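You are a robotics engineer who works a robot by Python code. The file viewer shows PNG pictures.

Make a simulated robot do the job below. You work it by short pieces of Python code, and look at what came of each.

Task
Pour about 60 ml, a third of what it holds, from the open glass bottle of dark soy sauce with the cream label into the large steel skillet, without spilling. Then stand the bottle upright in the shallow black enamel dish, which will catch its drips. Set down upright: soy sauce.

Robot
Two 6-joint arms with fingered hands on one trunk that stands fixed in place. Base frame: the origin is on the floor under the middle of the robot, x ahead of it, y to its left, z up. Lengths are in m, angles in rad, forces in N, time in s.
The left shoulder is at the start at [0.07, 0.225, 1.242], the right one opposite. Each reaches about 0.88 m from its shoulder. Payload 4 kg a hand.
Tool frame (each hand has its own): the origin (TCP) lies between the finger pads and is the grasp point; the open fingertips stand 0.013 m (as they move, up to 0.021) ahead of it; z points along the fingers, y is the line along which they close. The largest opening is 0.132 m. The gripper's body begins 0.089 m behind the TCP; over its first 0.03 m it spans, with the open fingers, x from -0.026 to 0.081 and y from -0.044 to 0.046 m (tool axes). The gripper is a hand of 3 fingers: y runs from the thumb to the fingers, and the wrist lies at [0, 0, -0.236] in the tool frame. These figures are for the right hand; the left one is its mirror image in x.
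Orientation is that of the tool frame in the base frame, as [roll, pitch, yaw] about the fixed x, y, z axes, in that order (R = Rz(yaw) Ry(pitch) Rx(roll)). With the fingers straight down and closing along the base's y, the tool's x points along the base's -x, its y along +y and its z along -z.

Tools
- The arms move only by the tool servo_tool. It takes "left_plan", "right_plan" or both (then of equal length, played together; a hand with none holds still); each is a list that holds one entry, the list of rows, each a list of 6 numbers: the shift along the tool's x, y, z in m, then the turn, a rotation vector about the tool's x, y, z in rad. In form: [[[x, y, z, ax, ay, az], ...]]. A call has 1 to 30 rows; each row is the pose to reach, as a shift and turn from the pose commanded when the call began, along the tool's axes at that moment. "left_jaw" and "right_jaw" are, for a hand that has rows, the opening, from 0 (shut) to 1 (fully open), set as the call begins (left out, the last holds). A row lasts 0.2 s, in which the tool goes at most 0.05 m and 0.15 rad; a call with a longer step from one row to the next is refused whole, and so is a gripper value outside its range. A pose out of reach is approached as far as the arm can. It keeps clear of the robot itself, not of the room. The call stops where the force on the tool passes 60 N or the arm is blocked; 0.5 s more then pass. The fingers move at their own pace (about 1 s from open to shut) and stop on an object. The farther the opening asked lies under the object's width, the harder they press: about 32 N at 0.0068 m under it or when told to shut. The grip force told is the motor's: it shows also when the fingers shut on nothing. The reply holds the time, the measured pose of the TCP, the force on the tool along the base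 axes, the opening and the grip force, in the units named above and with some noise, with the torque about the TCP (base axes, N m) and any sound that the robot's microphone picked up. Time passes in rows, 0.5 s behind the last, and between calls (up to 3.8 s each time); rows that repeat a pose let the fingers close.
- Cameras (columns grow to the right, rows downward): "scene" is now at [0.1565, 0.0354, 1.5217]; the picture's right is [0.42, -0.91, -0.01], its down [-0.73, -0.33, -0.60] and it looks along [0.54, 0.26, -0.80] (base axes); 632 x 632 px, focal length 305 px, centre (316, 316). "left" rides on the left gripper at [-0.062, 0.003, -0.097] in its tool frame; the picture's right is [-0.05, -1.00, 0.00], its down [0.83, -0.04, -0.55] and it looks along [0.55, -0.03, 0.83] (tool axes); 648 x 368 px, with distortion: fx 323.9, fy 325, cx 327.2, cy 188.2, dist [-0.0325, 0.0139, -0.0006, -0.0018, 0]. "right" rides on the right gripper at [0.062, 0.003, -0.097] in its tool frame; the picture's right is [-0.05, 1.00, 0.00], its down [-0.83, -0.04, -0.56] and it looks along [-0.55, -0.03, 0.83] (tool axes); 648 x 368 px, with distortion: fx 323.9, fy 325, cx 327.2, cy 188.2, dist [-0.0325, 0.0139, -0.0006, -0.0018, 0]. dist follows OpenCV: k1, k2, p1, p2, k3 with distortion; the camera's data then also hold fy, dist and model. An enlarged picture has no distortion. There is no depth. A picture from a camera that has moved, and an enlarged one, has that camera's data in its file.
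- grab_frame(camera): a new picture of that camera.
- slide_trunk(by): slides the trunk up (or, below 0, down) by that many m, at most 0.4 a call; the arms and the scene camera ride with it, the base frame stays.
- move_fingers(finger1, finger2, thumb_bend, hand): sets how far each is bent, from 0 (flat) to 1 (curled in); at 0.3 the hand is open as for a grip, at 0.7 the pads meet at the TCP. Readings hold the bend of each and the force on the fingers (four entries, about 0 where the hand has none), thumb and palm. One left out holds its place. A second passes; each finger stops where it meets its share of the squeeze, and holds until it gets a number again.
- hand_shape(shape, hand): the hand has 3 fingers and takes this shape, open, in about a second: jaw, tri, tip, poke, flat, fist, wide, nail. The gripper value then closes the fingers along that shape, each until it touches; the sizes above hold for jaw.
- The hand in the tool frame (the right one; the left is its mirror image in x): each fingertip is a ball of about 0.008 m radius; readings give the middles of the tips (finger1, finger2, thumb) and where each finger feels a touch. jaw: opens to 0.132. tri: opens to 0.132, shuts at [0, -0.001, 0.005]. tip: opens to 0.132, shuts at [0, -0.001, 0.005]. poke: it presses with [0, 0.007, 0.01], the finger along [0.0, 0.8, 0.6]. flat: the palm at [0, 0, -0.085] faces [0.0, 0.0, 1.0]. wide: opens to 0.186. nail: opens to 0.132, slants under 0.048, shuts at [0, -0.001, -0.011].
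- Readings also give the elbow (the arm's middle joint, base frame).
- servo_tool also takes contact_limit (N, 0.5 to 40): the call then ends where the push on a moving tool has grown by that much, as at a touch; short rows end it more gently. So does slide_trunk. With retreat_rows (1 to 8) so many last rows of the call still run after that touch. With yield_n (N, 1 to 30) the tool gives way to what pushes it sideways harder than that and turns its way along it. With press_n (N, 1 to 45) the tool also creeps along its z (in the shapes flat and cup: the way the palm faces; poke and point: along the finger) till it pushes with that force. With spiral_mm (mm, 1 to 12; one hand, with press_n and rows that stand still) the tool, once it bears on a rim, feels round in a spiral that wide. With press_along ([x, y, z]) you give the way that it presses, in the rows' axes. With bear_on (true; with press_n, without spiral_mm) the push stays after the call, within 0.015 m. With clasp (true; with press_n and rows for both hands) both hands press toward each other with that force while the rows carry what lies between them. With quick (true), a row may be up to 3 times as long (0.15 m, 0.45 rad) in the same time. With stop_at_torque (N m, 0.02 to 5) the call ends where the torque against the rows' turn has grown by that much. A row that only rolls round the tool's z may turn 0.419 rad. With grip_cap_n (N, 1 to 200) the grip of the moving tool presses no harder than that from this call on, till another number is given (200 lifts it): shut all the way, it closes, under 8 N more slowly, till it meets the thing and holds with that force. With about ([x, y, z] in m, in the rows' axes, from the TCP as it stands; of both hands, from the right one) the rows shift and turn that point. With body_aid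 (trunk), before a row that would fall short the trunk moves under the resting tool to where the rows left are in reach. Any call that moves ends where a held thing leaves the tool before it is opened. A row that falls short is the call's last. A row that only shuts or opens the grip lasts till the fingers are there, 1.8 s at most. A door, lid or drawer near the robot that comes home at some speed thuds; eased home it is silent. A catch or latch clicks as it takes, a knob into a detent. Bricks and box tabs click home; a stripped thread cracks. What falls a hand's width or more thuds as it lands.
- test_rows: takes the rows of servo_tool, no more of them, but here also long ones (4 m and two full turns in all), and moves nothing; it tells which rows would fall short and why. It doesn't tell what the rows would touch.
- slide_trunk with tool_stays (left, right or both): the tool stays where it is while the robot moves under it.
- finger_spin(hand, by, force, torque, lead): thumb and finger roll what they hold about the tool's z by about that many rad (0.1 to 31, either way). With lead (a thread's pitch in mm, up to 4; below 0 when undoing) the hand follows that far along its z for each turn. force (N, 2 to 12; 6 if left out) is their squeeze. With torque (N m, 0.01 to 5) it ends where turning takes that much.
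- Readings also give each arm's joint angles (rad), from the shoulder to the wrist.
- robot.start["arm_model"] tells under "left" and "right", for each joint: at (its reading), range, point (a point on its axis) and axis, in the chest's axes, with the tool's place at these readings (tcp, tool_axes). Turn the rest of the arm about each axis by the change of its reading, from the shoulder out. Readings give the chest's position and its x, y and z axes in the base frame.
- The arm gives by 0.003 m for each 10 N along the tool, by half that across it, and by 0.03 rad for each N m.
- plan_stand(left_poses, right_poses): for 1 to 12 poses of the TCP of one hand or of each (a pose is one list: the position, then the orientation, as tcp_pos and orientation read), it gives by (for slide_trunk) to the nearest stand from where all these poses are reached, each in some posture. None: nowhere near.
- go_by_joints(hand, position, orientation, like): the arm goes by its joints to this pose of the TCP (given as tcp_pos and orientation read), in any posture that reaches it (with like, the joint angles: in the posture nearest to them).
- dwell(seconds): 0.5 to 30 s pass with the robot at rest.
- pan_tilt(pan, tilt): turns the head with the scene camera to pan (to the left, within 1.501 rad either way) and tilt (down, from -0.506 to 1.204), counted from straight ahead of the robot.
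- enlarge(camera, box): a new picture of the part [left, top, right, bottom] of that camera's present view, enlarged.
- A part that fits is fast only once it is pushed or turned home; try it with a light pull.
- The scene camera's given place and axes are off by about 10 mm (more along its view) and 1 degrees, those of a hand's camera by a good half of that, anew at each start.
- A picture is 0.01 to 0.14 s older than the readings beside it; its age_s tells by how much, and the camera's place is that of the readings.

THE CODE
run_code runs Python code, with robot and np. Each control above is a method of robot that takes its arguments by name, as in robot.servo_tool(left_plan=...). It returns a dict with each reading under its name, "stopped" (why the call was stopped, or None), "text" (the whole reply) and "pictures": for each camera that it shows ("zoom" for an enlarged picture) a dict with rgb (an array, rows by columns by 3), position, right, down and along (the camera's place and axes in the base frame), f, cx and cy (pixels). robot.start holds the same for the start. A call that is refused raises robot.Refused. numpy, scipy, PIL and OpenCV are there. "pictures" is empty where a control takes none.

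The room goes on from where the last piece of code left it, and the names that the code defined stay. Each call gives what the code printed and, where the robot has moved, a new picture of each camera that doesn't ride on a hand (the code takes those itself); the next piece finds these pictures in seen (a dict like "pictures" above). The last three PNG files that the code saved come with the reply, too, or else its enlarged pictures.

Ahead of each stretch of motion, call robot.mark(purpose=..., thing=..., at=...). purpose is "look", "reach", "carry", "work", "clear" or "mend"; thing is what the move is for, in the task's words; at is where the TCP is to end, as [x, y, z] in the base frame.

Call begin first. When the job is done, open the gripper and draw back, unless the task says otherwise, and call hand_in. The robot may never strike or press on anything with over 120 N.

Request:
begin()

```text
The code runs in /workdir/runs/start0.
time_s: 0.0
left_tcp_pos: [0.5468, 0.2256, 1.2052]
left_orientation: [-3.141, -0.002, -3.14]
left_ft_force: [-0.3, 0.1, -0.4]
left_moment: [0.02, 0.0, 0.02]
left_grip_width: 0.1321
left_finger_force: 0.1
left_shape: jaw
left_bend: [0.3, 0.3, 0.3]
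left_finger forces: [0.0, 0.0, 0.0, 0.0, 0.0, 0.0]
left_fingertips: [[-0.0116, 0.0736, 0.0051], [0.0117, 0.0736, 0.0046], [-0.0004, -0.0752, 0.0039]]
left_joint angles: [2.784, 0.0, 0.0, 1.566, 0.0, -1.199, 1.571]
left_elbow: [0.2121, 0.2235, 1.5336]
right_tcp_pos: [0.5476, -0.2249, 1.2409]
right_orientation: [3.142, -0.002, 3.141]
right_ft_force: [0.7, 0.0, -0.6]
right_moment: [0.0, 0.02, -0.02]
right_grip_width: 0.1319
right_finger_force: 0.0
right_shape: jaw
right_bend: [0.3, 0.3, 0.3]
right_finger forces: [0.0, 0.0, 0.0, 0.0, 0.0, 0.0]
right_fingertips: [[0.0123, 0.0738, 0.005], [-0.0111, 0.0739, 0.0044], [0.0011, -0.0751, 0.0038]]
right_joint angles: [2.808, 0.0, 0.0, 1.487, 0.0, -1.304, -1.571]
right_elbow: [0.2026, -0.225, 1.5357]
trunk travel left (down, up): [-0.775, 0.065]
chest position: [0.0253, -0.0002, 1.2406]
chest axes: [[0.9998, 0.0, -0.0191], [0.0, 1.0, 0.0], [0.0191, 0.0, 0.9998]]
head pan, tilt: [0.431, 0.906]
at 0 s; pictures: scene
```

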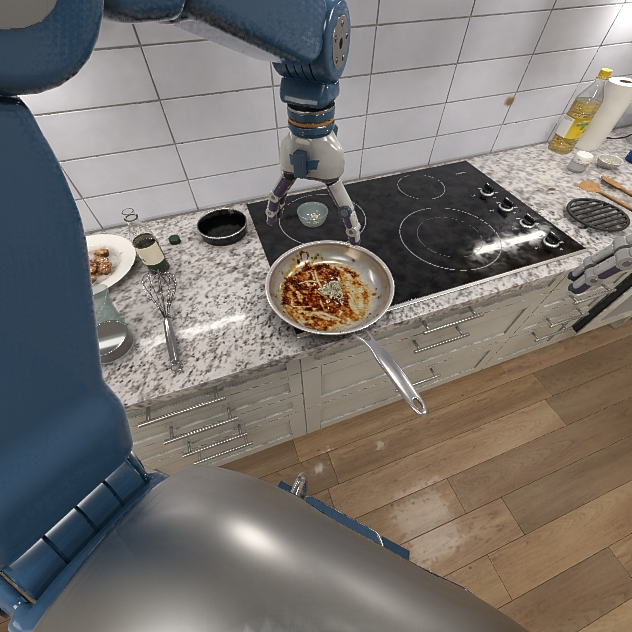

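```python
import numpy as np, json
from PIL import Image
print(robot.start.keys())
print(robot.start['arm_model'])
s=robot.start['pictures']['scene']
print({k:v for k,v in s.items() if k!='rgb'})
r=robot.enlarge(camera='scene',box=[80,180,260,360])
Image.fromarray(r['pictures']['zoom']['rgb']).save('z1.png')
print({k:v for k,v in r['pictures']['zoom'].items() if k!='rgb'}, r['pictures']['zoom']['rgb'].shape)
r=robot.grab_frame(camera='left')
Image.fromarray(r['pictures']['left']['rgb']).save('l.png')
print({k:v for k,v in r['pictures']['left'].items() if k!='rgb'})
r=robot.grab_frame(camera='right')
Image.fromarray(r['pictures']['right']['rgb']).save('r.png')
```

```text
dict_keys(['stopped', 'text', 'time_s', 'left_tcp_pos', 'left_orientation', 'left_ft_force', 'left_moment', 'left_grip_width', 'left_finger_force', 'left_shape', 'left_bend', 'left_finger forces', 'left_fingertips', 'left_joint angles', 'left_elbow', 'right_tcp_pos', 'right_orientation', 'right_ft_force', 'right_moment', 'right_grip_width', 'right_finger_force', 'right_shape', 'right_bend', 'right_finger forces', 'right_fingertips', 'right_joint angles', 'right_elbow', 'trunk travel left (down, up)', 'chest position', 'chest axes', 'head pan, tilt', 'pictures', 'arm_model'])
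{'left': {'at': [2.78363, 0.0, 0.0, 1.56626, 0.0, -1.19974, 1.5708], 'range': [[-1.15192, 2.96706], [-0.40143, 2.56563], [0.0, 0.0], [0.03491, 2.51327], [-2.86234, 2.86234], [-2.00713, 2.00713], [-3.00197, 3.00197]], 'point': [[0.0462, 0.155, 0.0013], [0.0462, 0.225, 0.0013], [0.0784, 0.225, 0.0926], [0.1817, 0.225, 0.2956], [0.2875, 0.225, 0.2906], [0.4914, 0.225, 0.2198], [0.4934, 0.225, 0.1648]], 'axis': [[0.0, -1.0, 0.0], [-0.9431, 0.0, 0.3324], [0.0, 0.0, 0.0], [0.0, 1.0, -0.0001], [-0.9447, 0.0, 0.328], [0.0, -1.0, 0.0], [-0.0368, 0.0, 0.9993]], 'slides': [False, False, False, False, False, False, False], 'tcp': [0.5001, 0.225, -0.0164], 'tool_axes': [[-0.9993, 0.0, -0.0368], [0.0, 1.0, 0.0], [0.0368, 0.0, -0.9993]]}, 'right': {'at': [2.80876, 0.0, 0.0, 1.48737, 0.0, -1.30341, -1.5708], 'range': [[-1.15192, 2.96706], [-0.40143, 2.56563], [0.0, 0.0], [0.03491, 2.51327], [-2.86234, 2.86234], [-2.00713, 2.00713], [-3.00197, 3.00197]], 'point': [[0.0462, -0.155, 0.0013], [0.0462, -0.225, 0.0013], [0.0761, -0.225, 0.0934], [0.1743, -0.225, 0.2989], [0.28, -0.225, 0.3049], [0.4902, -0.225, 0.2556], [0.4922, -0.225, 0.2006]], 'axis': [[0.0, -1.0, 0.0], [0.9512, 0.0, -0.3086], [0.0, 0.0, 0.0], [0.0, 1.0, 0.0], [0.9736, 0.0, -0.2284], [0.0, -1.0, 0.0001], [0.0369, -0.0001, -0.9993]], 'slides': [False, False, False, False, False, False, False], 'tcp': [0.4989, -0.225, 0.0194], 'tool_axes': [[-0.9993, 0.0, -0.0369], [0.0, 1.0, -0.0001], [0.0369, -0.0001, -0.9993]]}}
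{'position': array([0.1565, 0.0354, 1.5217]), 'right': array([ 0.4186, -0.9081, -0.008 ]), 'down': array([-0.7266, -0.3296, -0.6028]), 'along': array([ 0.5448,  0.2582, -0.7978]), 'f': 305.4, 'cx': 316.0, 'cy': 316.0, 'age_s': 0.027}
{'position': array([0.1565, 0.0354, 1.5217]), 'right': array([ 0.4186, -0.9081, -0.008 ]), 'down': array([-0.7266, -0.3296, -0.6028]), 'along': array([ 0.5448,  0.2582, -0.7978]), 'f': 1072.4, 'cx': 828.6, 'cy': 477.5, 'age_s': 0.027} (632, 632, 3)
{'position': array([0.6095, 0.2275, 1.3022]), 'right': array([ 5.090e-02, -9.988e-01,  5.000e-04]), 'down': array([-0.8293, -0.042 ,  0.5572]), 'along': array([-0.5565, -0.0288, -0.8304]), 'f': 323.9, 'cx': 327.2, 'cy': 188.2, 'fy': 325.0, 'dist': array([-0.0325,  0.0139, -0.0006, -0.0018,  0.    ]), 'model': 'radial', 'age_s': 0.04}
at 0 s; pictures: z1.png, l.png, r.png
```

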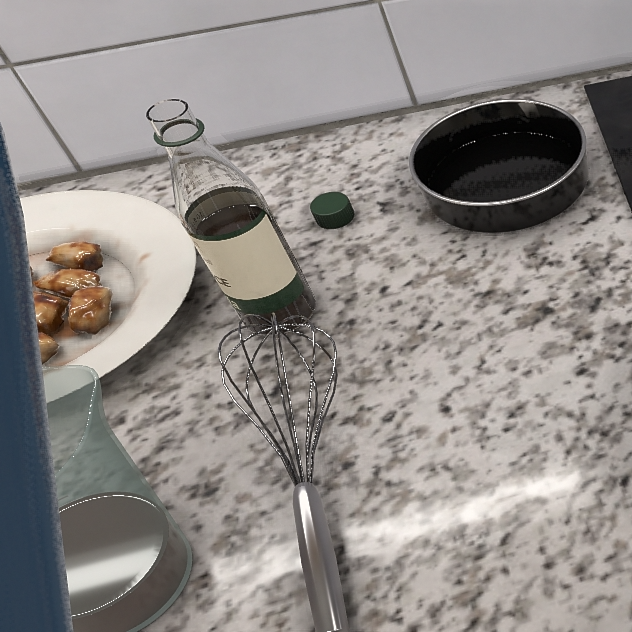

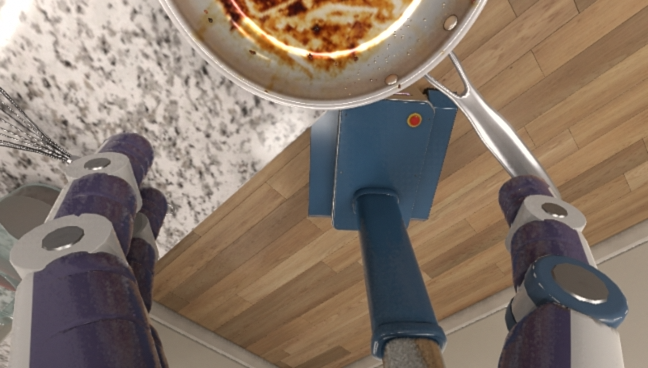

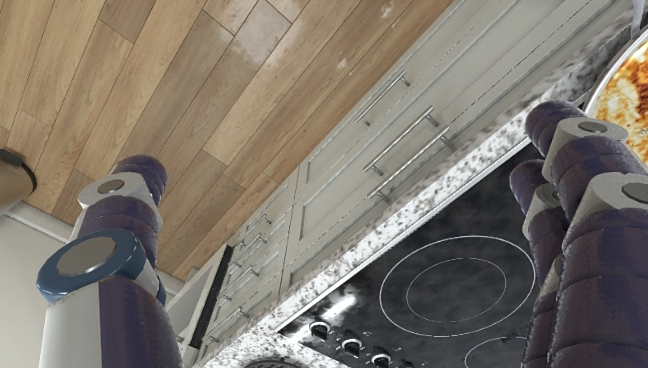

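```python
import cv2
from scipy.spatial.transform import Rotation as Rot
P0={}
P0['scene']=robot.grab_frame(camera='scene')['pictures']['scene']
P0['left']=robot.grab_frame(camera='left')['pictures']['left']
P0['right']=robot.grab_frame(camera='right')['pictures']['right']
def ray(p,u,v):
    if 'dist' in p and p['dist'] is not None:
        K=np.array([[p['f'],0,p['cx']],[0,p.get('fy',p['f']),p['cy']],[0,0,1.]])
        x,y=cv2.undistortPoints(np.array([[[u,v]]],float),K,np.array(p['dist'],float))[0,0]
    else:
        x=(u-p['cx'])/p['f'];y=(v-p['cy'])/p.get('fy',p['f'])
    d=np.array(p['along'])+x*np.array(p['right'])+y*np.array(p['down'])
    return np.array(p['position'],float),d/np.linalg.norm(d)
def onz(p,u,v,z):
    o,d=ray(p,u,v);return o+d*(z-o[2])/d[2]
def proj(p,X):
    X=np.atleast_2d(X)-np.array(p['position'])
    c=np.stack([X@np.array(p['right']),X@np.array(p['down']),X@np.array(p['along'])],1)
    x=c[:,0]/c[:,2];y=c[:,1]/c[:,2]
    if 'dist' in p and p['dist'] is not None:
        k1,k2,p1,p2,k3=p['dist'];r2=x*x+y*y;k=1+k1*r2+k2*r2**2+k3*r2**3
        x,y=x*k+2*p1*x*y+p2*(r2+2*x*x),y*k+p1*(r2+2*y*y)+2*p2*x*y
    return np.stack([p['f']*x+p['cx'],p.get('fy',p['f'])*y+p['cy']],1)
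def tri(*obs):
    A=np.zeros((3,3));b=np.zeros(3);R=[]
    for p,u,v in obs:
        o,d=ray(p,u,v);M=np.eye(3)-np.outer(d,d);A+=M;b+=M@o;R.append((o,M))
    X=np.linalg.solve(A,b);return X,[float(np.linalg.norm(M@(X-o))) for o,M in R]
def zoom(cam,box,name=None):
    z=robot.enlarge(camera=cam,box=box)['pictures']['zoom']
    if name: Image.fromarray(z['rgb']).save(name)
    return z
zb=zoom('scene',[100,190,200,290],'zb.png')
zs=zoom('scene',[255,230,435,420],'zs.png')
zl=zoom('left',[300,0,560,200],'zl.png')
print(zs['rgb'].shape,zl['rgb'].shape)
```

```text
(632, 632, 3) (372, 648, 3)
at 0 s; pictures: zb.png, zs.png, zl.png
```

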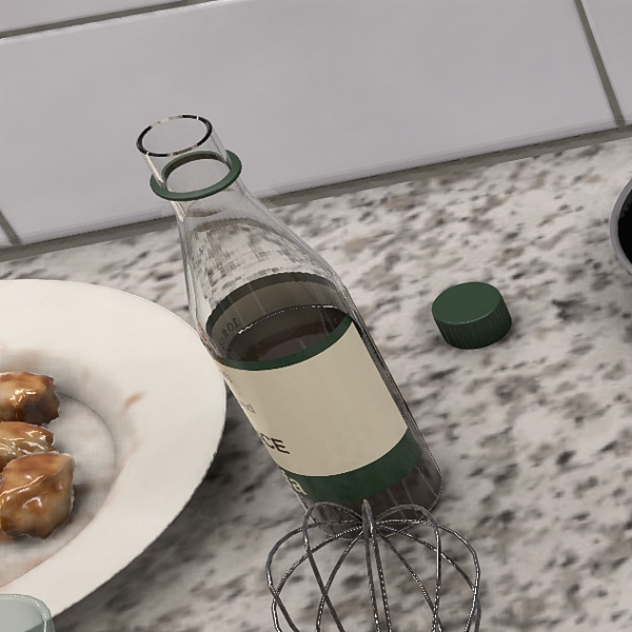

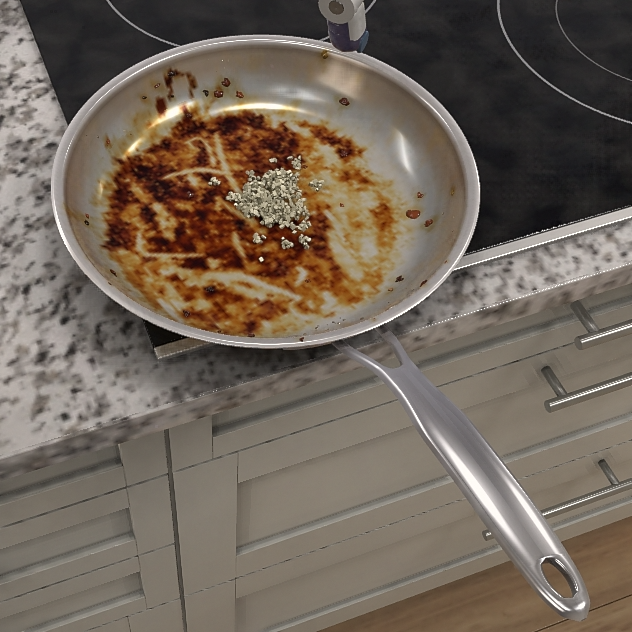

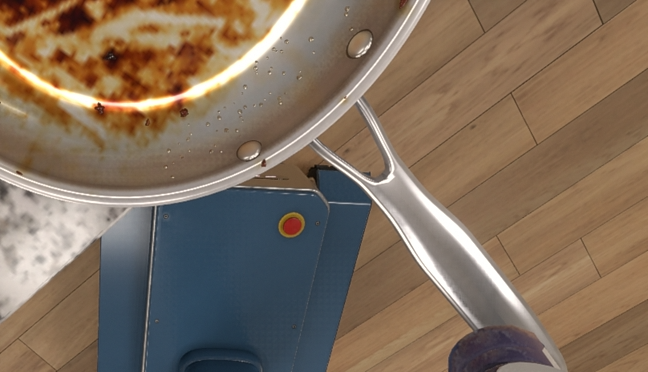

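```python
print(tri((zs,398,368),(zl,378,182)))
print(tri((zs,210,290),(zl,110,56)))
zh=zoom('scene',[470,170,610,310],'zh.png')
zr=zoom('right',[240,240,440,368],'zr.png')
zl2=zoom('left',[0,60,200,260],'zl2.png')
print(zr['rgb'].shape,zl2['rgb'].shape)
```

```text
(array([0.51254038, 0.08368803, 0.97996758]), [0.0026653487298294513, 0.00266534872982937])
(array([0.55939212, 0.23560729, 0.92207282]), [0.001330652510052357, 0.0013306525100524357])
(372, 648, 3) (372, 648, 3)
at 0 s; pictures: zh.png, zr.png, zl2.png
```

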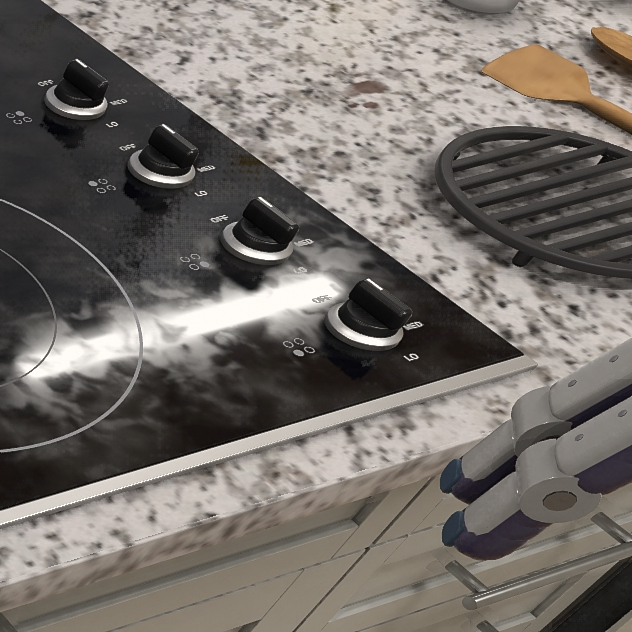

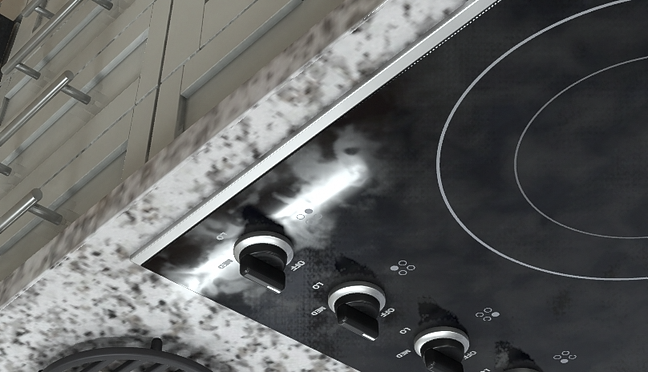

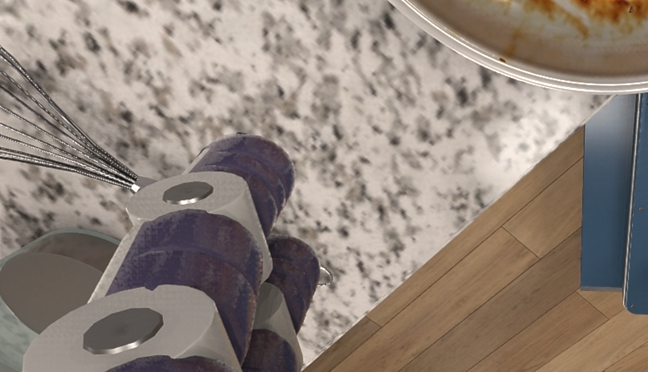

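```python
print(tri((zh,527,354),(zr,141,265)))
print(tri((zh,298,353),(zr,309,212)))
print(tri((zh,93,184),(zr,496,315)))
print(tri((P0['scene'],166.8,318),(zl2,137,184)))
def topview(p,z,x0,x1,y0,y1,res=0.001):
    xs=np.arange(x1,x0,-res);ys=np.arange(y1,y0,-res)
    X,Y=np.meshgrid(xs,ys,indexing='ij')
    uv=proj(p,np.stack([X.ravel(),Y.ravel(),np.full(X.size,z)],1)).astype(np.float32)
    im=cv2.remap(np.ascontiguousarray(p['rgb']),uv[:,0].reshape(X.shape),uv[:,1].reshape(X.shape),cv2.INTER_CUBIC)
    for x in np.arange(np.ceil(x0*10)/10,x1,0.1):
        r=int((x1-x)/res);cv2.line(im,(0,r),(im.shape[1],r),(0,255,255),1);cv2.putText(im,'%.1f'%x,(2,r-2),0,0.5,(255,0,0),1)
    for y in np.arange(np.ceil(y0*10)/10,y1,0.1):
        c=int((y1-y)/res);cv2.line(im,(c,0),(c,im.shape[0]),(0,255,255),1);cv2.putText(im,'%.1f'%y,(c+2,14),0,0.5,(255,0,0),1)
    return im
Image.fromarray(topview(P0['scene'],0.91,0.2,1.1,-0.1,1.0)).save('top.png')
```

```text
(array([ 1.01420696, -0.34040077,  0.99330894]), [0.005581294047848332, 0.005581294047848173])
(array([ 1.00376313, -0.23421953,  0.9658738 ]), [0.006128913041212618, 0.006128913041212683])
(array([ 1.135758 , -0.1038615,  0.9640829]), [0.004605810199881722, 0.004605810199881523])
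(array([0.39864294, 0.54060822, 0.94618548]), [0.00037360933158153004, 0.0003736093315813236])
at 0 s; pictures: top.png
```

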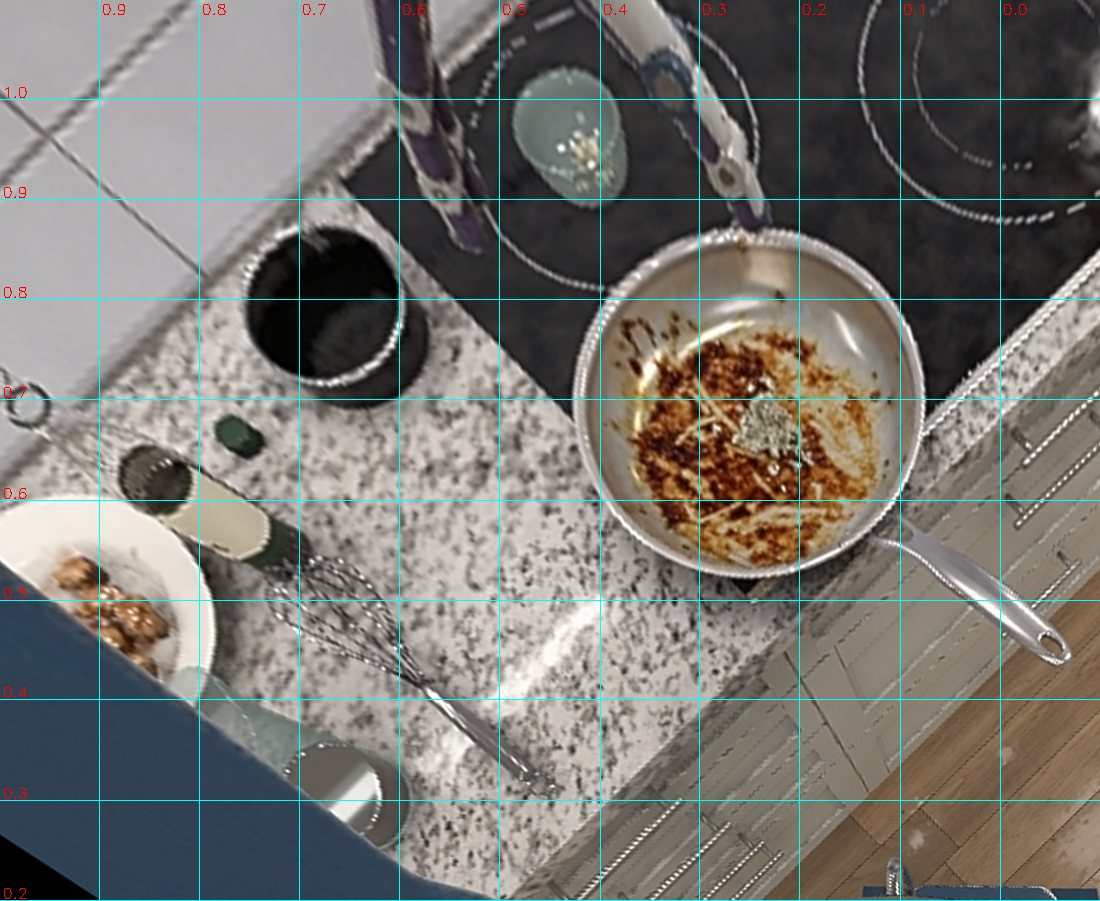

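```python
from scipy.optimize import least_squares
def lines_of(p,minlen=40):
    g=cv2.cvtColor(np.ascontiguousarray(p['rgb']),cv2.COLOR_RGB2GRAY)
    L=cv2.createLineSegmentDetector(0).detect(g)[0].reshape(-1,4)
    out=[]
    for l in L:
        ln=np.hypot(l[2]-l[0],l[3]-l[1])
        if ln<minlen: continue
        a=ray(p,l[0],l[1])[1];b=ray(p,l[2],l[3])[1]
        n=np.cross(a,b);s=np.linalg.norm(n);out.append((n/s,s))
    return out
def manhattan(LS,yaw0):
    N=np.array([l[0] for l in LS]);W=np.array([l[1] for l in LS])
    x=np.array([0,0,yaw0])
    for th in [0.04,0.02,0.01,0.006]:
        R=(Rot.from_rotvec([x[0],x[1],0])*Rot.from_euler('z',x[2])).as_matrix()
        D=np.abs(N@R);k=D.argmin(1);ok=D.min(1)<th
        def f(x):
            R=(Rot.from_rotvec([x[0],x[1],0])*Rot.from_euler('z',x[2])).as_matrix()
            return ((N@R)[np.arange(len(N)),k]*W*10)[ok]
        x=least_squares(f,x,loss='soft_l1',f_scale=0.002).x
    return x,np.bincount(k[ok],minlength=3)
LS=[]
for box in [[100,0,310,210],[330,0,540,210],[422,0,632,210],[130,330,340,540],[340,250,550,460],[422,300,632,510],[422,422,632,632],[60,60,280,280]]:
    LS+=lines_of(zoom('scene',box),60)
xs_,n=manhattan(LS,np.radians(44));print('scene',np.degrees(xs_),n)
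for cam in ['left','right']:
    LS=[]
    for box in [[0,0,324,184],[324,0,648,184],[0,184,324,368],[324,184,648,368],[162,92,486,276]]:
        LS+=lines_of(zoom(cam,box),50)
    x,n=manhattan(LS,np.radians(44));print(cam,np.degrees(x),n)
zf1=zoom('scene',[250,160,370,280],'zf1.png')
zf2=zoom('scene',[552,230,632,310],'zf2.png')
st=robot.start
for h in ['left','right']:
    R=Rot.from_euler('xyz',st[h+'_orientation']).as_matrix()
    T=np.array(st[h+'_fingertips'])@R.T+st[h+'_tcp_pos']
    print(h,T,proj(zf1 if h=='left' else zf2,T))
```

```text
scene [-1.38278412e-02  3.80936774e-01  4.44472708e+01] [ 19 261  52]
left [ 0.43918895  0.57816616 44.9460065 ] [ 8 69  1]
right [ 0.37621336 -0.16554833 45.93583485] [ 13 157  18]
left [[0.55827246 0.29921533 1.20003319]
 [0.53497354 0.29917852 1.20057979]
 [0.54731206 0.15039842 1.20134378]] [[143.97478793 274.2411774 ]
 [109.44589355 311.05589626]
 [546.90979197 405.85633285]]
right [[ 0.5353337  -0.15109476  1.23589455]
 [ 0.55873491 -0.15100838  1.23644771]
 [ 0.54644795 -0.30000087  1.2371328 ]] [[ 198.48775687  420.09845353]
 [ 193.47213874  322.99556926]
 [1350.00885147  670.84612853]]
at 0 s; pictures: zf1.png, zf2.png
```

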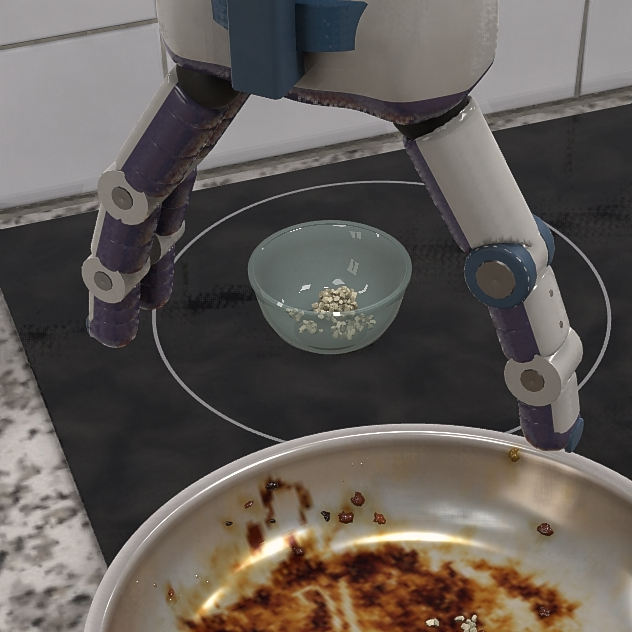

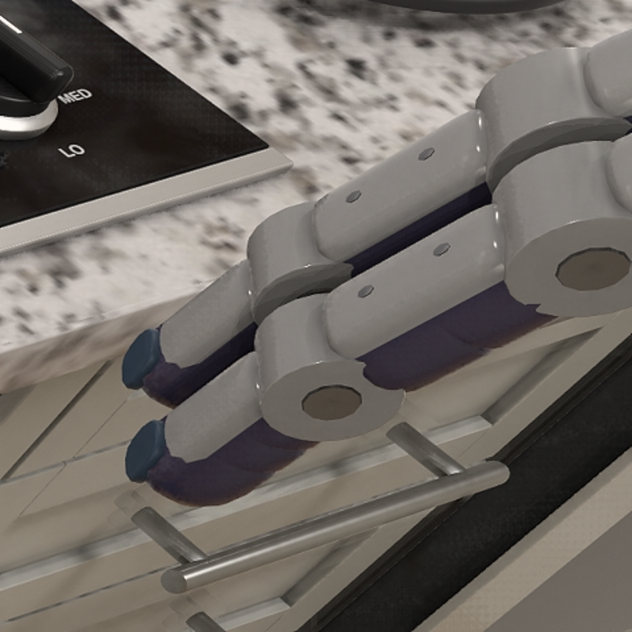

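```python
def corr(p,c):
    q=dict(p);R=Rot.from_rotvec(c[3:6]).as_matrix()
    q['position']=np.array(p['position'])+c[:3]
    for k in ['right','down','along']: q[k]=R@np.array(p[k])
    return q
LSs={}
LSs['scene']=sum([lines_of(zoom('scene',b),60) for b in [[100,0,310,210],[330,0,540,210],[422,0,632,210],[130,330,340,540],[340,250,550,460],[422,300,632,510],[422,422,632,632],[60,60,280,280]]],[])
for cam in ['left','right']:
    LSs[cam]=sum([lines_of(zoom(cam,b),50) for b in [[0,0,324,184],[324,0,648,184],[0,184,324,368],[324,184,648,368],[162,92,486,276]]],[])
sel={}
for cam in LSs:
    x,n=manhattan(LSs[cam],np.radians(44))
    N=np.array([l[0] for l in LSs[cam]]);W=np.array([l[1] for l in LSs[cam]])
    R=(Rot.from_rotvec([x[0],x[1],0])*Rot.from_euler('z',x[2])).as_matrix()
    D=np.abs(N@R);ok=D.min(1)<0.006;sel[cam]=(N[ok],W[ok],D.argmin(1)[ok])
TL=np.array(st['left_fingertips'])@Rot.from_euler('xyz',st['left_orientation']).as_matrix().T+st['left_tcp_pos']
TR=np.array(st['right_fingertips'])@Rot.from_euler('xyz',st['right_orientation']).as_matrix().T+st['right_tcp_pos']
known=[('scene',zf1,150,286,TL[0]),('scene',zf1,113,323,TL[1]),('scene',zf1,547,425,TL[2]),('scene',zf2,185,462,TR[0]),('scene',zf2,180,366,TR[1])]
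ties=[[('scene',zs,398,368),('left',zl,378,182)],[('scene',zs,210,290),('left',zl,110,56)],[('scene',zh,527,354),('right',zr,141,265)],[('scene',zh,298,353),('right',zr,309,212)],[('scene',zh,93,184),('right',zr,496,315)],[('scene',P0['scene'],166.8,318),('left',zl2,137,184)]]
ci={'scene':0,'left':6,'right':12}
def res(x):
    r=[]
    for cam,i in ci.items():
        s=1 if cam=='scene' else 0.55
        r+=list(x[i:i+3]/(0.007*s))+list(x[i+3:i+6]/(0.011*s))
        N,W,k=sel[cam];Nn=N@Rot.from_rotvec(x[i+3:i+6]).as_matrix().T
        R=Rot.from_euler('z',x[18]).as_matrix()
        r+=list((Nn@R)[np.arange(len(N)),k]*W/0.0006)
    for cam,p,u,v,X in known:
        q=corr(p,x[ci[cam]:ci[cam]+6]);o,d=ray(q,u,v);r+=list(np.cross(d,X-o)/0.002)
    hz=[]
    for t in ties:
        X,e=tri(*[(corr(p,x[ci[cam]:ci[cam]+6]),u,v) for cam,p,u,v in t]);r.append(e[0]/0.0006);hz.append(X[2])
    r+=[(hz[2]-hz[3])/0.006,(hz[3]-hz[4])/0.006,(hz[1]-hz[4]-0.006)/0.006]
    return np.array(r)
x0=np.zeros(19);x0[18]=np.radians(45)
sol=least_squares(res,x0,loss='soft_l1',x_scale=0.01);X=sol.x
for cam,i in ci.items(): print(cam,(X[i:i+3]*1000).round(1),np.degrees(X[i+3:i+6]).round(2))
print(np.degrees(X[18]))
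for t in ties: print(tri(*[(corr(p,X[ci[cam]:ci[cam]+6]),u,v) for cam,p,u,v in t]))
for cam,p,u,v,Xk in known: print(proj(corr(p,X[:6]),Xk),u,v)
CS=X[:6].copy();CL=X[6:12].copy();CR=X[12:18].copy()
```

```text
scene [ 1.2 -2.9  1.5] [ 0.   -0.37  0.61]
left [0.2 0.6 9.5] [-0.46 -0.62  0.15]
right [ 1.1 -3.   3. ] [-0.36  0.15 -0.87]
45.06724833530358
(array([0.5153007 , 0.08262733, 0.98782998]), [0.0006949947935307039, 0.0006949947935308014])
(array([0.56245572, 0.23495032, 0.92698609]), [0.0006055620166397005, 0.000605562016639675])
(array([ 1.12704269, -0.38032167,  0.92937257]), [0.0006597062306953397, 0.0006597062306952235])
(array([ 1.07726365, -0.24992831,  0.92282026]), [0.0001417730805695819, 0.0001417730805696371])
(array([ 1.21914706, -0.10654424,  0.92329215]), [0.0001723230448409275, 0.00017232304484095733])
(array([0.39921208, 0.54215348, 0.94656285]), [5.050357654140875e-05, 5.050357654136573e-05])
[[148.20125332 286.70339816]] 150 286
[[113.24472615 323.05686764]] 113 323
[[547.23257174 421.44757865]] 547 425
[[191.26989787 460.55415335]] 185 462
[[187.57146402 363.31337511]] 180 366
at 0 s; pictures: 049_zoom.png, 050_zoom.png, 051_zoom.png
```

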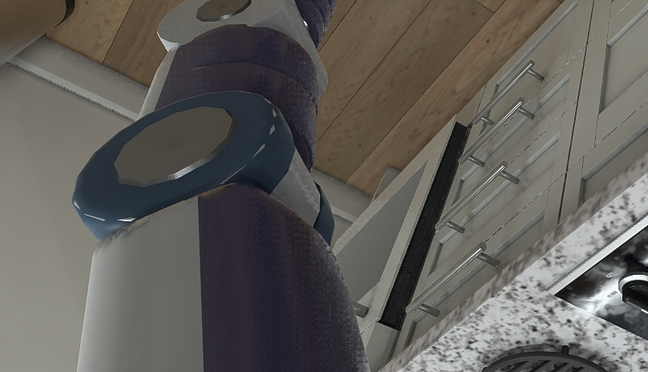

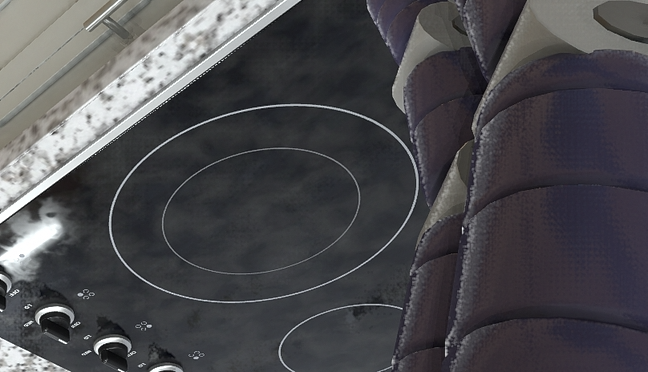

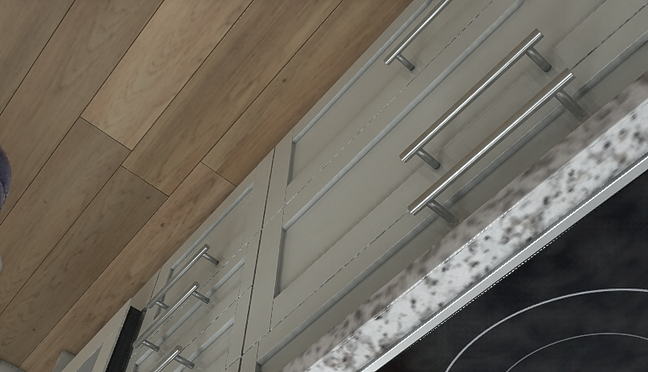

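```python
ZC=0.92
zb=zoom('scene',[110,200,186,276]);
def up(im,k=2): return cv2.resize(np.ascontiguousarray(im),None,fx=k,fy=k,interpolation=cv2.INTER_CUBIC)
Image.fromarray(up(zb['rgb'])).save('zb.png')
zd=zoom('scene',[185,190,261,266],'zd.png')
zj=zoom('scene',[70,250,200,380],'zj.png')
```

```text
at 0 s; pictures: zb.png, zd.png, zj.png
```

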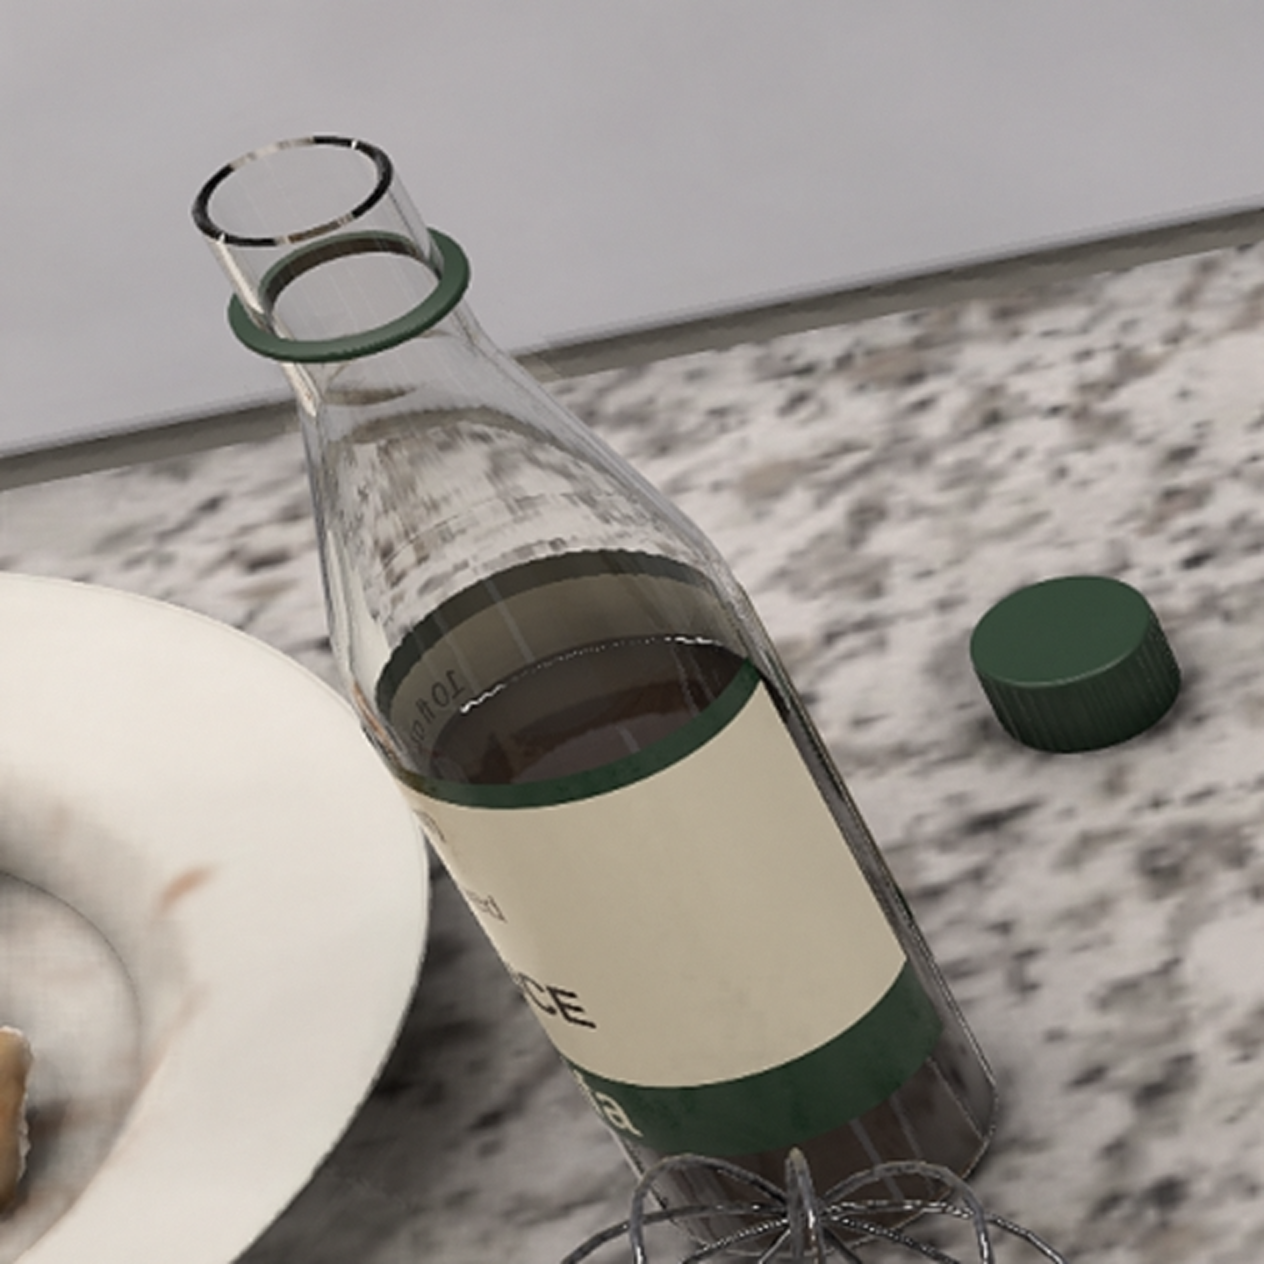

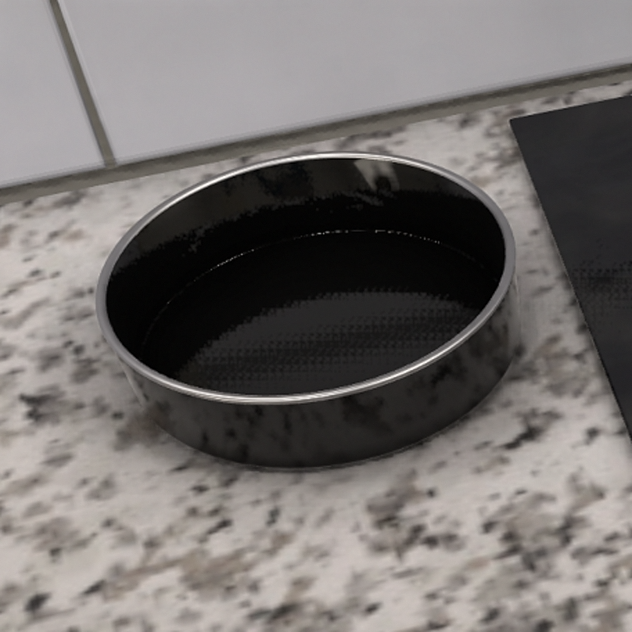

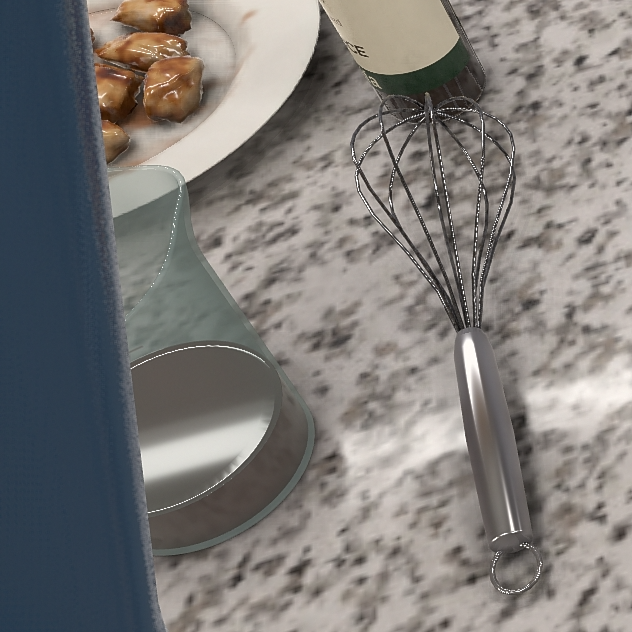

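```python
zbc=corr(zb,CS)
def circ_res(p,pts,c,z,r,k=1):
    return [np.linalg.norm(onz(p,(u+.5)/k-.5,(v+.5)/k-.5,z)[:2]-c)-r for u,v in pts]
mouth=[(193,210),(215,172),(260,148),(320,136),(365,143),(390,165),(392,185),(370,212),(330,232),(280,243),(235,245),(205,232)]
ltop=[(390,762),(440,781),(500,785),(570,778),(640,755),(700,715),(735,680),(750,657),(400,640),(470,585),(540,558),(610,550),(680,558)]
ctop=[(410,795),(450,806),(510,810),(590,798),(660,770),(720,728),(760,682)]
cbot=[(570,1063),(620,1082),(680,1087),(750,1075),(820,1045),(870,1005),(905,960)]
lbot=[(630,1145),(700,1155),(770,1152),(850,1122),(910,1080),(942,1030)]
base=[(990,1145),(960,1185),(900,1228),(680,1225)]
liq=[(460,710),(500,688),(560,660),(620,642),(670,638),(715,643)]
sil=[(800,700),(900,905),(990,1085),(400,785),(500,950),(620,1140)]
def sil_res(p,pts,c,r,k=1):
    out=[]
    for u,v in pts:
        o,d=ray(p,(u+.5)/k-.5,(v+.5)/k-.5);n=np.array([-d[1],d[0]]);n/=np.linalg.norm(n);out.append(abs(n@(c-o[:2]))-r)
    return out
def f(x):
    c=x[:2];R=x[2]
    return np.array(circ_res(zbc,mouth,c,ZC+x[3],x[4],2)+circ_res(zbc,ltop,c,ZC+x[5],R,2)+circ_res(zbc,ctop,c,ZC+x[6],R,2)+circ_res(zbc,cbot,c,ZC+x[7],R,2)+circ_res(zbc,lbot,c,ZC+x[8],R,2)+circ_res(zbc,base,c,ZC+0.002,R-0.001,2)+circ_res(zbc,liq,c,ZC+x[9],R-0.0025,2)+sil_res(zbc,sil,c,R,2))*1000
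s=least_squares(f,[0.54,0.71,0.028,0.19,0.013,0.1,0.095,0.035,0.02,0.085],x_scale=0.01);print(s.x.round(4),np.abs(s.fun).max().round(2));BF=s.x
zdc=corr(zd,CS)
drim=[(97,300),(120,245),(200,185),(330,152),(430,168),(495,210),(516,260),(490,320),(400,378),(270,405),(170,390),(115,350)]
dbase=[(160,428),(220,458),(300,468),(400,452),(470,412),(505,375)]
s=least_squares(lambda x:np.array(circ_res(zdc,drim,x[:2],ZC+x[2],x[3])+circ_res(zdc,dbase,x[:2],ZC,x[4]))*1000,[0.76,0.64,0.04,0.07,0.065],x_scale=0.01);print('dish',s.x.round(4),np.abs(s.fun).max().round(2));DF=s.x
zsc=corr(zs,CS);zlc=corr(P0['left'],CL)
srim=[(52,190),(80,115),(160,55),(260,35),(380,62),(455,125),(480,200),(455,268),(380,327),(270,348),(160,325),(80,262)]
lrim=[(160,0),(200,55),(260,96),(320,109),(380,100),(440,65),(485,5)]
s=least_squares(lambda x:np.array(circ_res(zsc,srim,x[:2],x[2],x[3])+circ_res(zlc,lrim,x[:2],x[2],x[3]))*1000,[0.64,0.24,0.97,0.15],x_scale=0.01);print('skillet',s.x.round(4),np.abs(s.fun).max().round(2));SF=s.x
zjc=corr(zj,CS)
jb=[(314,430),(305,470),(270,510),(220,541),(160,556)]
s=least_squares(lambda x:np.array(circ_res(zjc,jb,x[:2],ZC,x[2]))*1000,[0.3,0.64,0.06],x_scale=0.01);print('jug',s.x.round(4))
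for z in [1.0,1.05,1.1,1.15]: print('spout',onz(zjc,180,170,z))
for z in [0.95,0.96,0.97]: print('whisk',onz(zjc,350,152,z),onz(zjc,516,150,z),onz(zjc,430,112,z))
print('whisk top',onz(zjc,429,93,0.975))
print('cap',onz(zbc,532,316,ZC+0.016))
print('plate',[onz(zbc,u/2,v/2,0.945).round(3) for u,v in [(0,575),(250,640),(400,780),(428,900),(370,1080),(240,1260)]])
print('wall',onz(zdc,0,205,ZC),onz(zdc,632,80,ZC))
```

```text
[0.5364 0.7036 0.0285 0.1858 0.0133 0.1026 0.0984 0.0418 0.0261 0.0872] 1.21
dish [0.7544 0.6389 0.0322 0.0761 0.0719] 1.54
skillet [0.6452 0.2289 0.9762 0.1568] 1.95
jug [0.2947 0.6278 0.0508]
spout [0.39260081 0.69040423 1.        ]
spout [0.37015658 0.62753587 1.05      ]
spout [0.34771234 0.56466751 1.1       ]
spout [0.3252681  0.50179915 1.15      ]
whisk [0.46330018 0.68115419 0.95      ] [0.50218928 0.6015151  0.95      ] [0.50472183 0.66378338 0.95      ]
whisk [0.45796953 0.66983861 0.96      ] [0.49618021 0.59158882 0.96      ] [0.49866858 0.65277084 0.96      ]
whisk [0.45263887 0.65852304 0.97      ] [0.49017113 0.58166255 0.97      ] [0.49261533 0.6417583  0.97      ]
whisk top [0.50028196 0.6468423  0.975     ]
cap [0.64806849 0.74306188 0.936     ]
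plate [array([0.572, 0.919, 0.945]), array([0.577, 0.863, 0.945]), array([0.56 , 0.81 , 0.945]), array([0.539, 0.782, 0.945]), array([0.501, 0.757, 0.945]), array([0.461, 0.744, 0.945])]
wall [0.77287047 0.81263325 0.92      ] [0.956611   0.62875108 0.92      ]
at 0 s; pictures: none, as the robot has not moved
```

```python
AM=robot.start['arm_model']['left']
at=np.array(AM['at']);PT=np.array(AM['point']);AX=np.array(AM['axis']);RG=np.array(AM['range'])
CH=np.array(st['chest position']);CA=np.array(st['chest axes']).T
def fk(q,ch=CH,ca=CA,full=False):
    R=np.eye(3);t=np.zeros(3);pts=[]
    for i in range(7):
        pts.append(ch+ca@(R@PT[i]+t))
        if i==2: continue
        Ri=Rot.from_rotvec(AX[i]/np.linalg.norm(AX[i])*(q[i]-at[i])).as_matrix()
        t=t+R@(PT[i]-Ri@PT[i]);R=R@Ri
    p=ch+ca@(R@np.array(AM['tcp'])+t);Rt=ca@R@np.array(AM['tool_axes']).T
    return (p,Rt,np.array(pts)) if full else (p,Rt)
p,R=fk(st['left_joint angles']);print(p,Rot.from_matrix(R).as_euler('xyz'))
idx=[0,1,3,4,5,6]
def ik(p,R,q0,ch=CH,ca=CA):
    def f(x):
        q=np.zeros(7);q[idx]=x;pp,RR=fk(q,ch,ca)
        return np.r_[pp-p,0.2*Rot.from_matrix(RR@R.T).as_rotvec()]
    s=least_squares(f,np.clip(np.array(q0)[idx],RG[idx,0]+1e-4,RG[idx,1]-1e-4),bounds=(RG[idx,0],RG[idx,1]))
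    q=np.zeros(7);q[idx]=s.x;return q,np.linalg.norm(s.fun)
def Rgrasp(yaw,phi):
    f=np.array([np.cos(yaw),np.sin(yaw),0]);Z=np.array([0,0,1.])
    z=f*np.cos(phi)-Z*np.sin(phi);x=-Z*np.cos(phi)-f*np.sin(phi)
    return np.stack([x,np.cross(z,x),z],1)
def allik(p,R,ch=CH):
    out=[]
    for j4 in [-2.3,-0.8,0.8,2.3]:
        for j5 in [-0.7,0.7]:
            for j6 in [-2,0,2]:
                q,e=ik(p,R,[2.0,0.5,0,1.2,j4,j5,j6],ch)
                if e<1e-4 and not any(np.abs(q-o).max()<0.01 for o in out): out.append(q)
    return out
rad=np.radians
np.set_printoptions(precision=3,suppress=True,linewidth=150)
B=np.array([0.536,0.704,ZC+0.088]);D=np.array([0.754,0.639,ZC+0.091])
for yaw in [45,55,65]:
    print('grasp',yaw,allik(B,Rgrasp(rad(yaw),rad(25))))
for yaw in [20,30,40,50,60]:
    print('dish',yaw,allik(D,Rgrasp(rad(yaw),rad(25))))
for yaw in [0,20,40]:
    R=Rgrasp(rad(yaw),rad(25))@Rot.from_euler('z',rad(99)).as_matrix()
    u=R@np.array([-np.cos(rad(25)),0,-np.sin(rad(25))])
    p=np.array([0.645,0.229,1.045])-0.098*u
    print('pour',yaw,u,p,allik(p,R))
```

```text
[0.52525398 0.22480001 1.21490369] [-3.14158884  0.01907765 -3.14139259]
grasp 45 []
grasp 55 [array([ 2.456,  1.214,  0.   ,  1.661, -2.812, -0.921, -2.556]), array([2.457, 1.215, 0.   , 1.661, 0.329, 0.921, 0.585])]
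grasp 65 [array([ 2.298,  0.981,  0.   ,  1.601, -2.569, -0.989, -2.375]), array([2.299, 0.981, 0.   , 1.601, 0.572, 0.989, 0.767])]
dish 20 [array([ 1.848,  0.674,  0.   ,  0.886, -0.854,  0.264,  2.118]), array([ 1.848,  0.674,  0.   ,  0.886,  2.288, -0.264, -1.024])]
dish 30 [array([1.862, 0.611, 0.   , 0.934, 0.039, 0.252, 1.355])]
dish 40 [array([ 1.835,  0.535,  0.   ,  0.906, -2.427, -0.335, -2.305]), array([1.835, 0.535, 0.   , 0.906, 0.715, 0.335, 0.837])]
dish 50 [array([ 1.77 ,  0.457,  0.   ,  0.794, -1.943, -0.453, -2.628]), array([1.77 , 0.457, 0.   , 0.794, 1.198, 0.453, 0.513])]
dish 60 [array([ 1.637,  0.384,  0.   ,  0.542, -1.514, -0.606, -2.917]), array([1.638, 0.384, 0.   , 0.543, 1.627, 0.606, 0.225])]
pour 0 [-0.443 -0.895  0.05 ] [0.688 0.317 1.04 ] [array([ 2.29 ,  0.371,  0.   ,  1.883, -0.225,  0.715, -0.328])]
pour 20 [-0.11  -0.993  0.05 ] [0.656 0.326 1.04 ] [array([ 2.304,  0.129,  0.   ,  1.997, -2.791, -0.87 ,  2.781]), array([ 2.304,  0.13 ,  0.   ,  1.997,  0.35 ,  0.87 , -0.361])]
pour 40 [ 0.236 -0.97   0.05 ] [0.622 0.324 1.04 ] [array([ 2.301, -0.173,  0.   ,  1.981, -2.182, -0.848,  2.779]), array([ 2.302, -0.172,  0.   ,  1.981,  0.959,  0.849, -0.362])]
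at 0 s; pictures: none, as the robot has not moved
```

```python
W0=[]
for t in [2,2,2]:
    r=robot.dwell(seconds=t);W0.append(r)
    print(r['left_ft_force'],r['left_moment'],r['right_ft_force'])
print(r['text'])
```

```text
[0.4, 0.7, 0.2] [0.0, 0.05, 0.01] [0.4, -0.3, -0.1]
[0.3, 0.1, 0.7] [0.01, -0.01, 0.01] [0.0, -0.2, -0.8]
[0.0, 0.4, 0.2] [-0.02, -0.04, -0.01] [-0.7, 0.1, -0.3]
time_s: 6.0
left_tcp_pos: [0.5461, 0.2253, 1.2042]
left_orientation: [-3.141, -0.003, -3.14]
left_ft_force: [0.0, 0.4, 0.2]
left_mean force: [-0.07, -0.18, 0.08]
left_moment: [-0.02, -0.04, -0.01]
left_grip_width: 0.1321
left_finger_force: 0.1
left_shape: jaw
left_bend: [0.3, 0.3, 0.3]
left_finger forces: [0.0, 0.0, 0.0, 0.0, 0.0, 0.1]
left_fingertips: [[-0.0116, 0.0736, 0.0051], [0.0117, 0.0736, 0.0046], [-0.0004, -0.0752, 0.0039]]
left_joint angles: [2.782, 0.0, 0.0, 1.567, 0.0, -1.199, 1.571]
left_elbow: [0.2105, 0.2231, 1.5359]
right_tcp_pos: [0.5472, -0.2244, 1.2403]
right_orientation: [3.142, -0.004, 3.141]
right_ft_force: [-0.7, 0.1, -0.3]
right_mean force: [-0.12, 0.1, 0.09]
right_moment: [-0.02, 0.03, 0.0]
right_grip_width: 0.1319
right_finger_force: 0.1
right_shape: jaw
right_bend: [0.3, 0.3, 0.3]
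right_finger forces: [0.0, 0.1, 0.1, 0.0, 0.1, 0.0]
right_fingertips: [[0.0123, 0.0738, 0.005], [-0.0111, 0.0739, 0.0044], [0.0011, -0.0751, 0.0038]]
right_joint angles: [2.806, 0.0, 0.0, 1.489, 0.0, -1.302, -1.571]
right_elbow: [0.2026, -0.225, 1.5357]
trunk travel left (down, up): [-0.775, 0.065]
chest position: [0.0233, 0.0002, 1.2421]
chest axes: [[0.9998, 0.0, -0.0191], [0.0, 1.0, 0.0], [0.0191, 0.0, 0.9998]]
head pan, tilt: [0.431, 0.906]
at 6 s; pictures: scene
```

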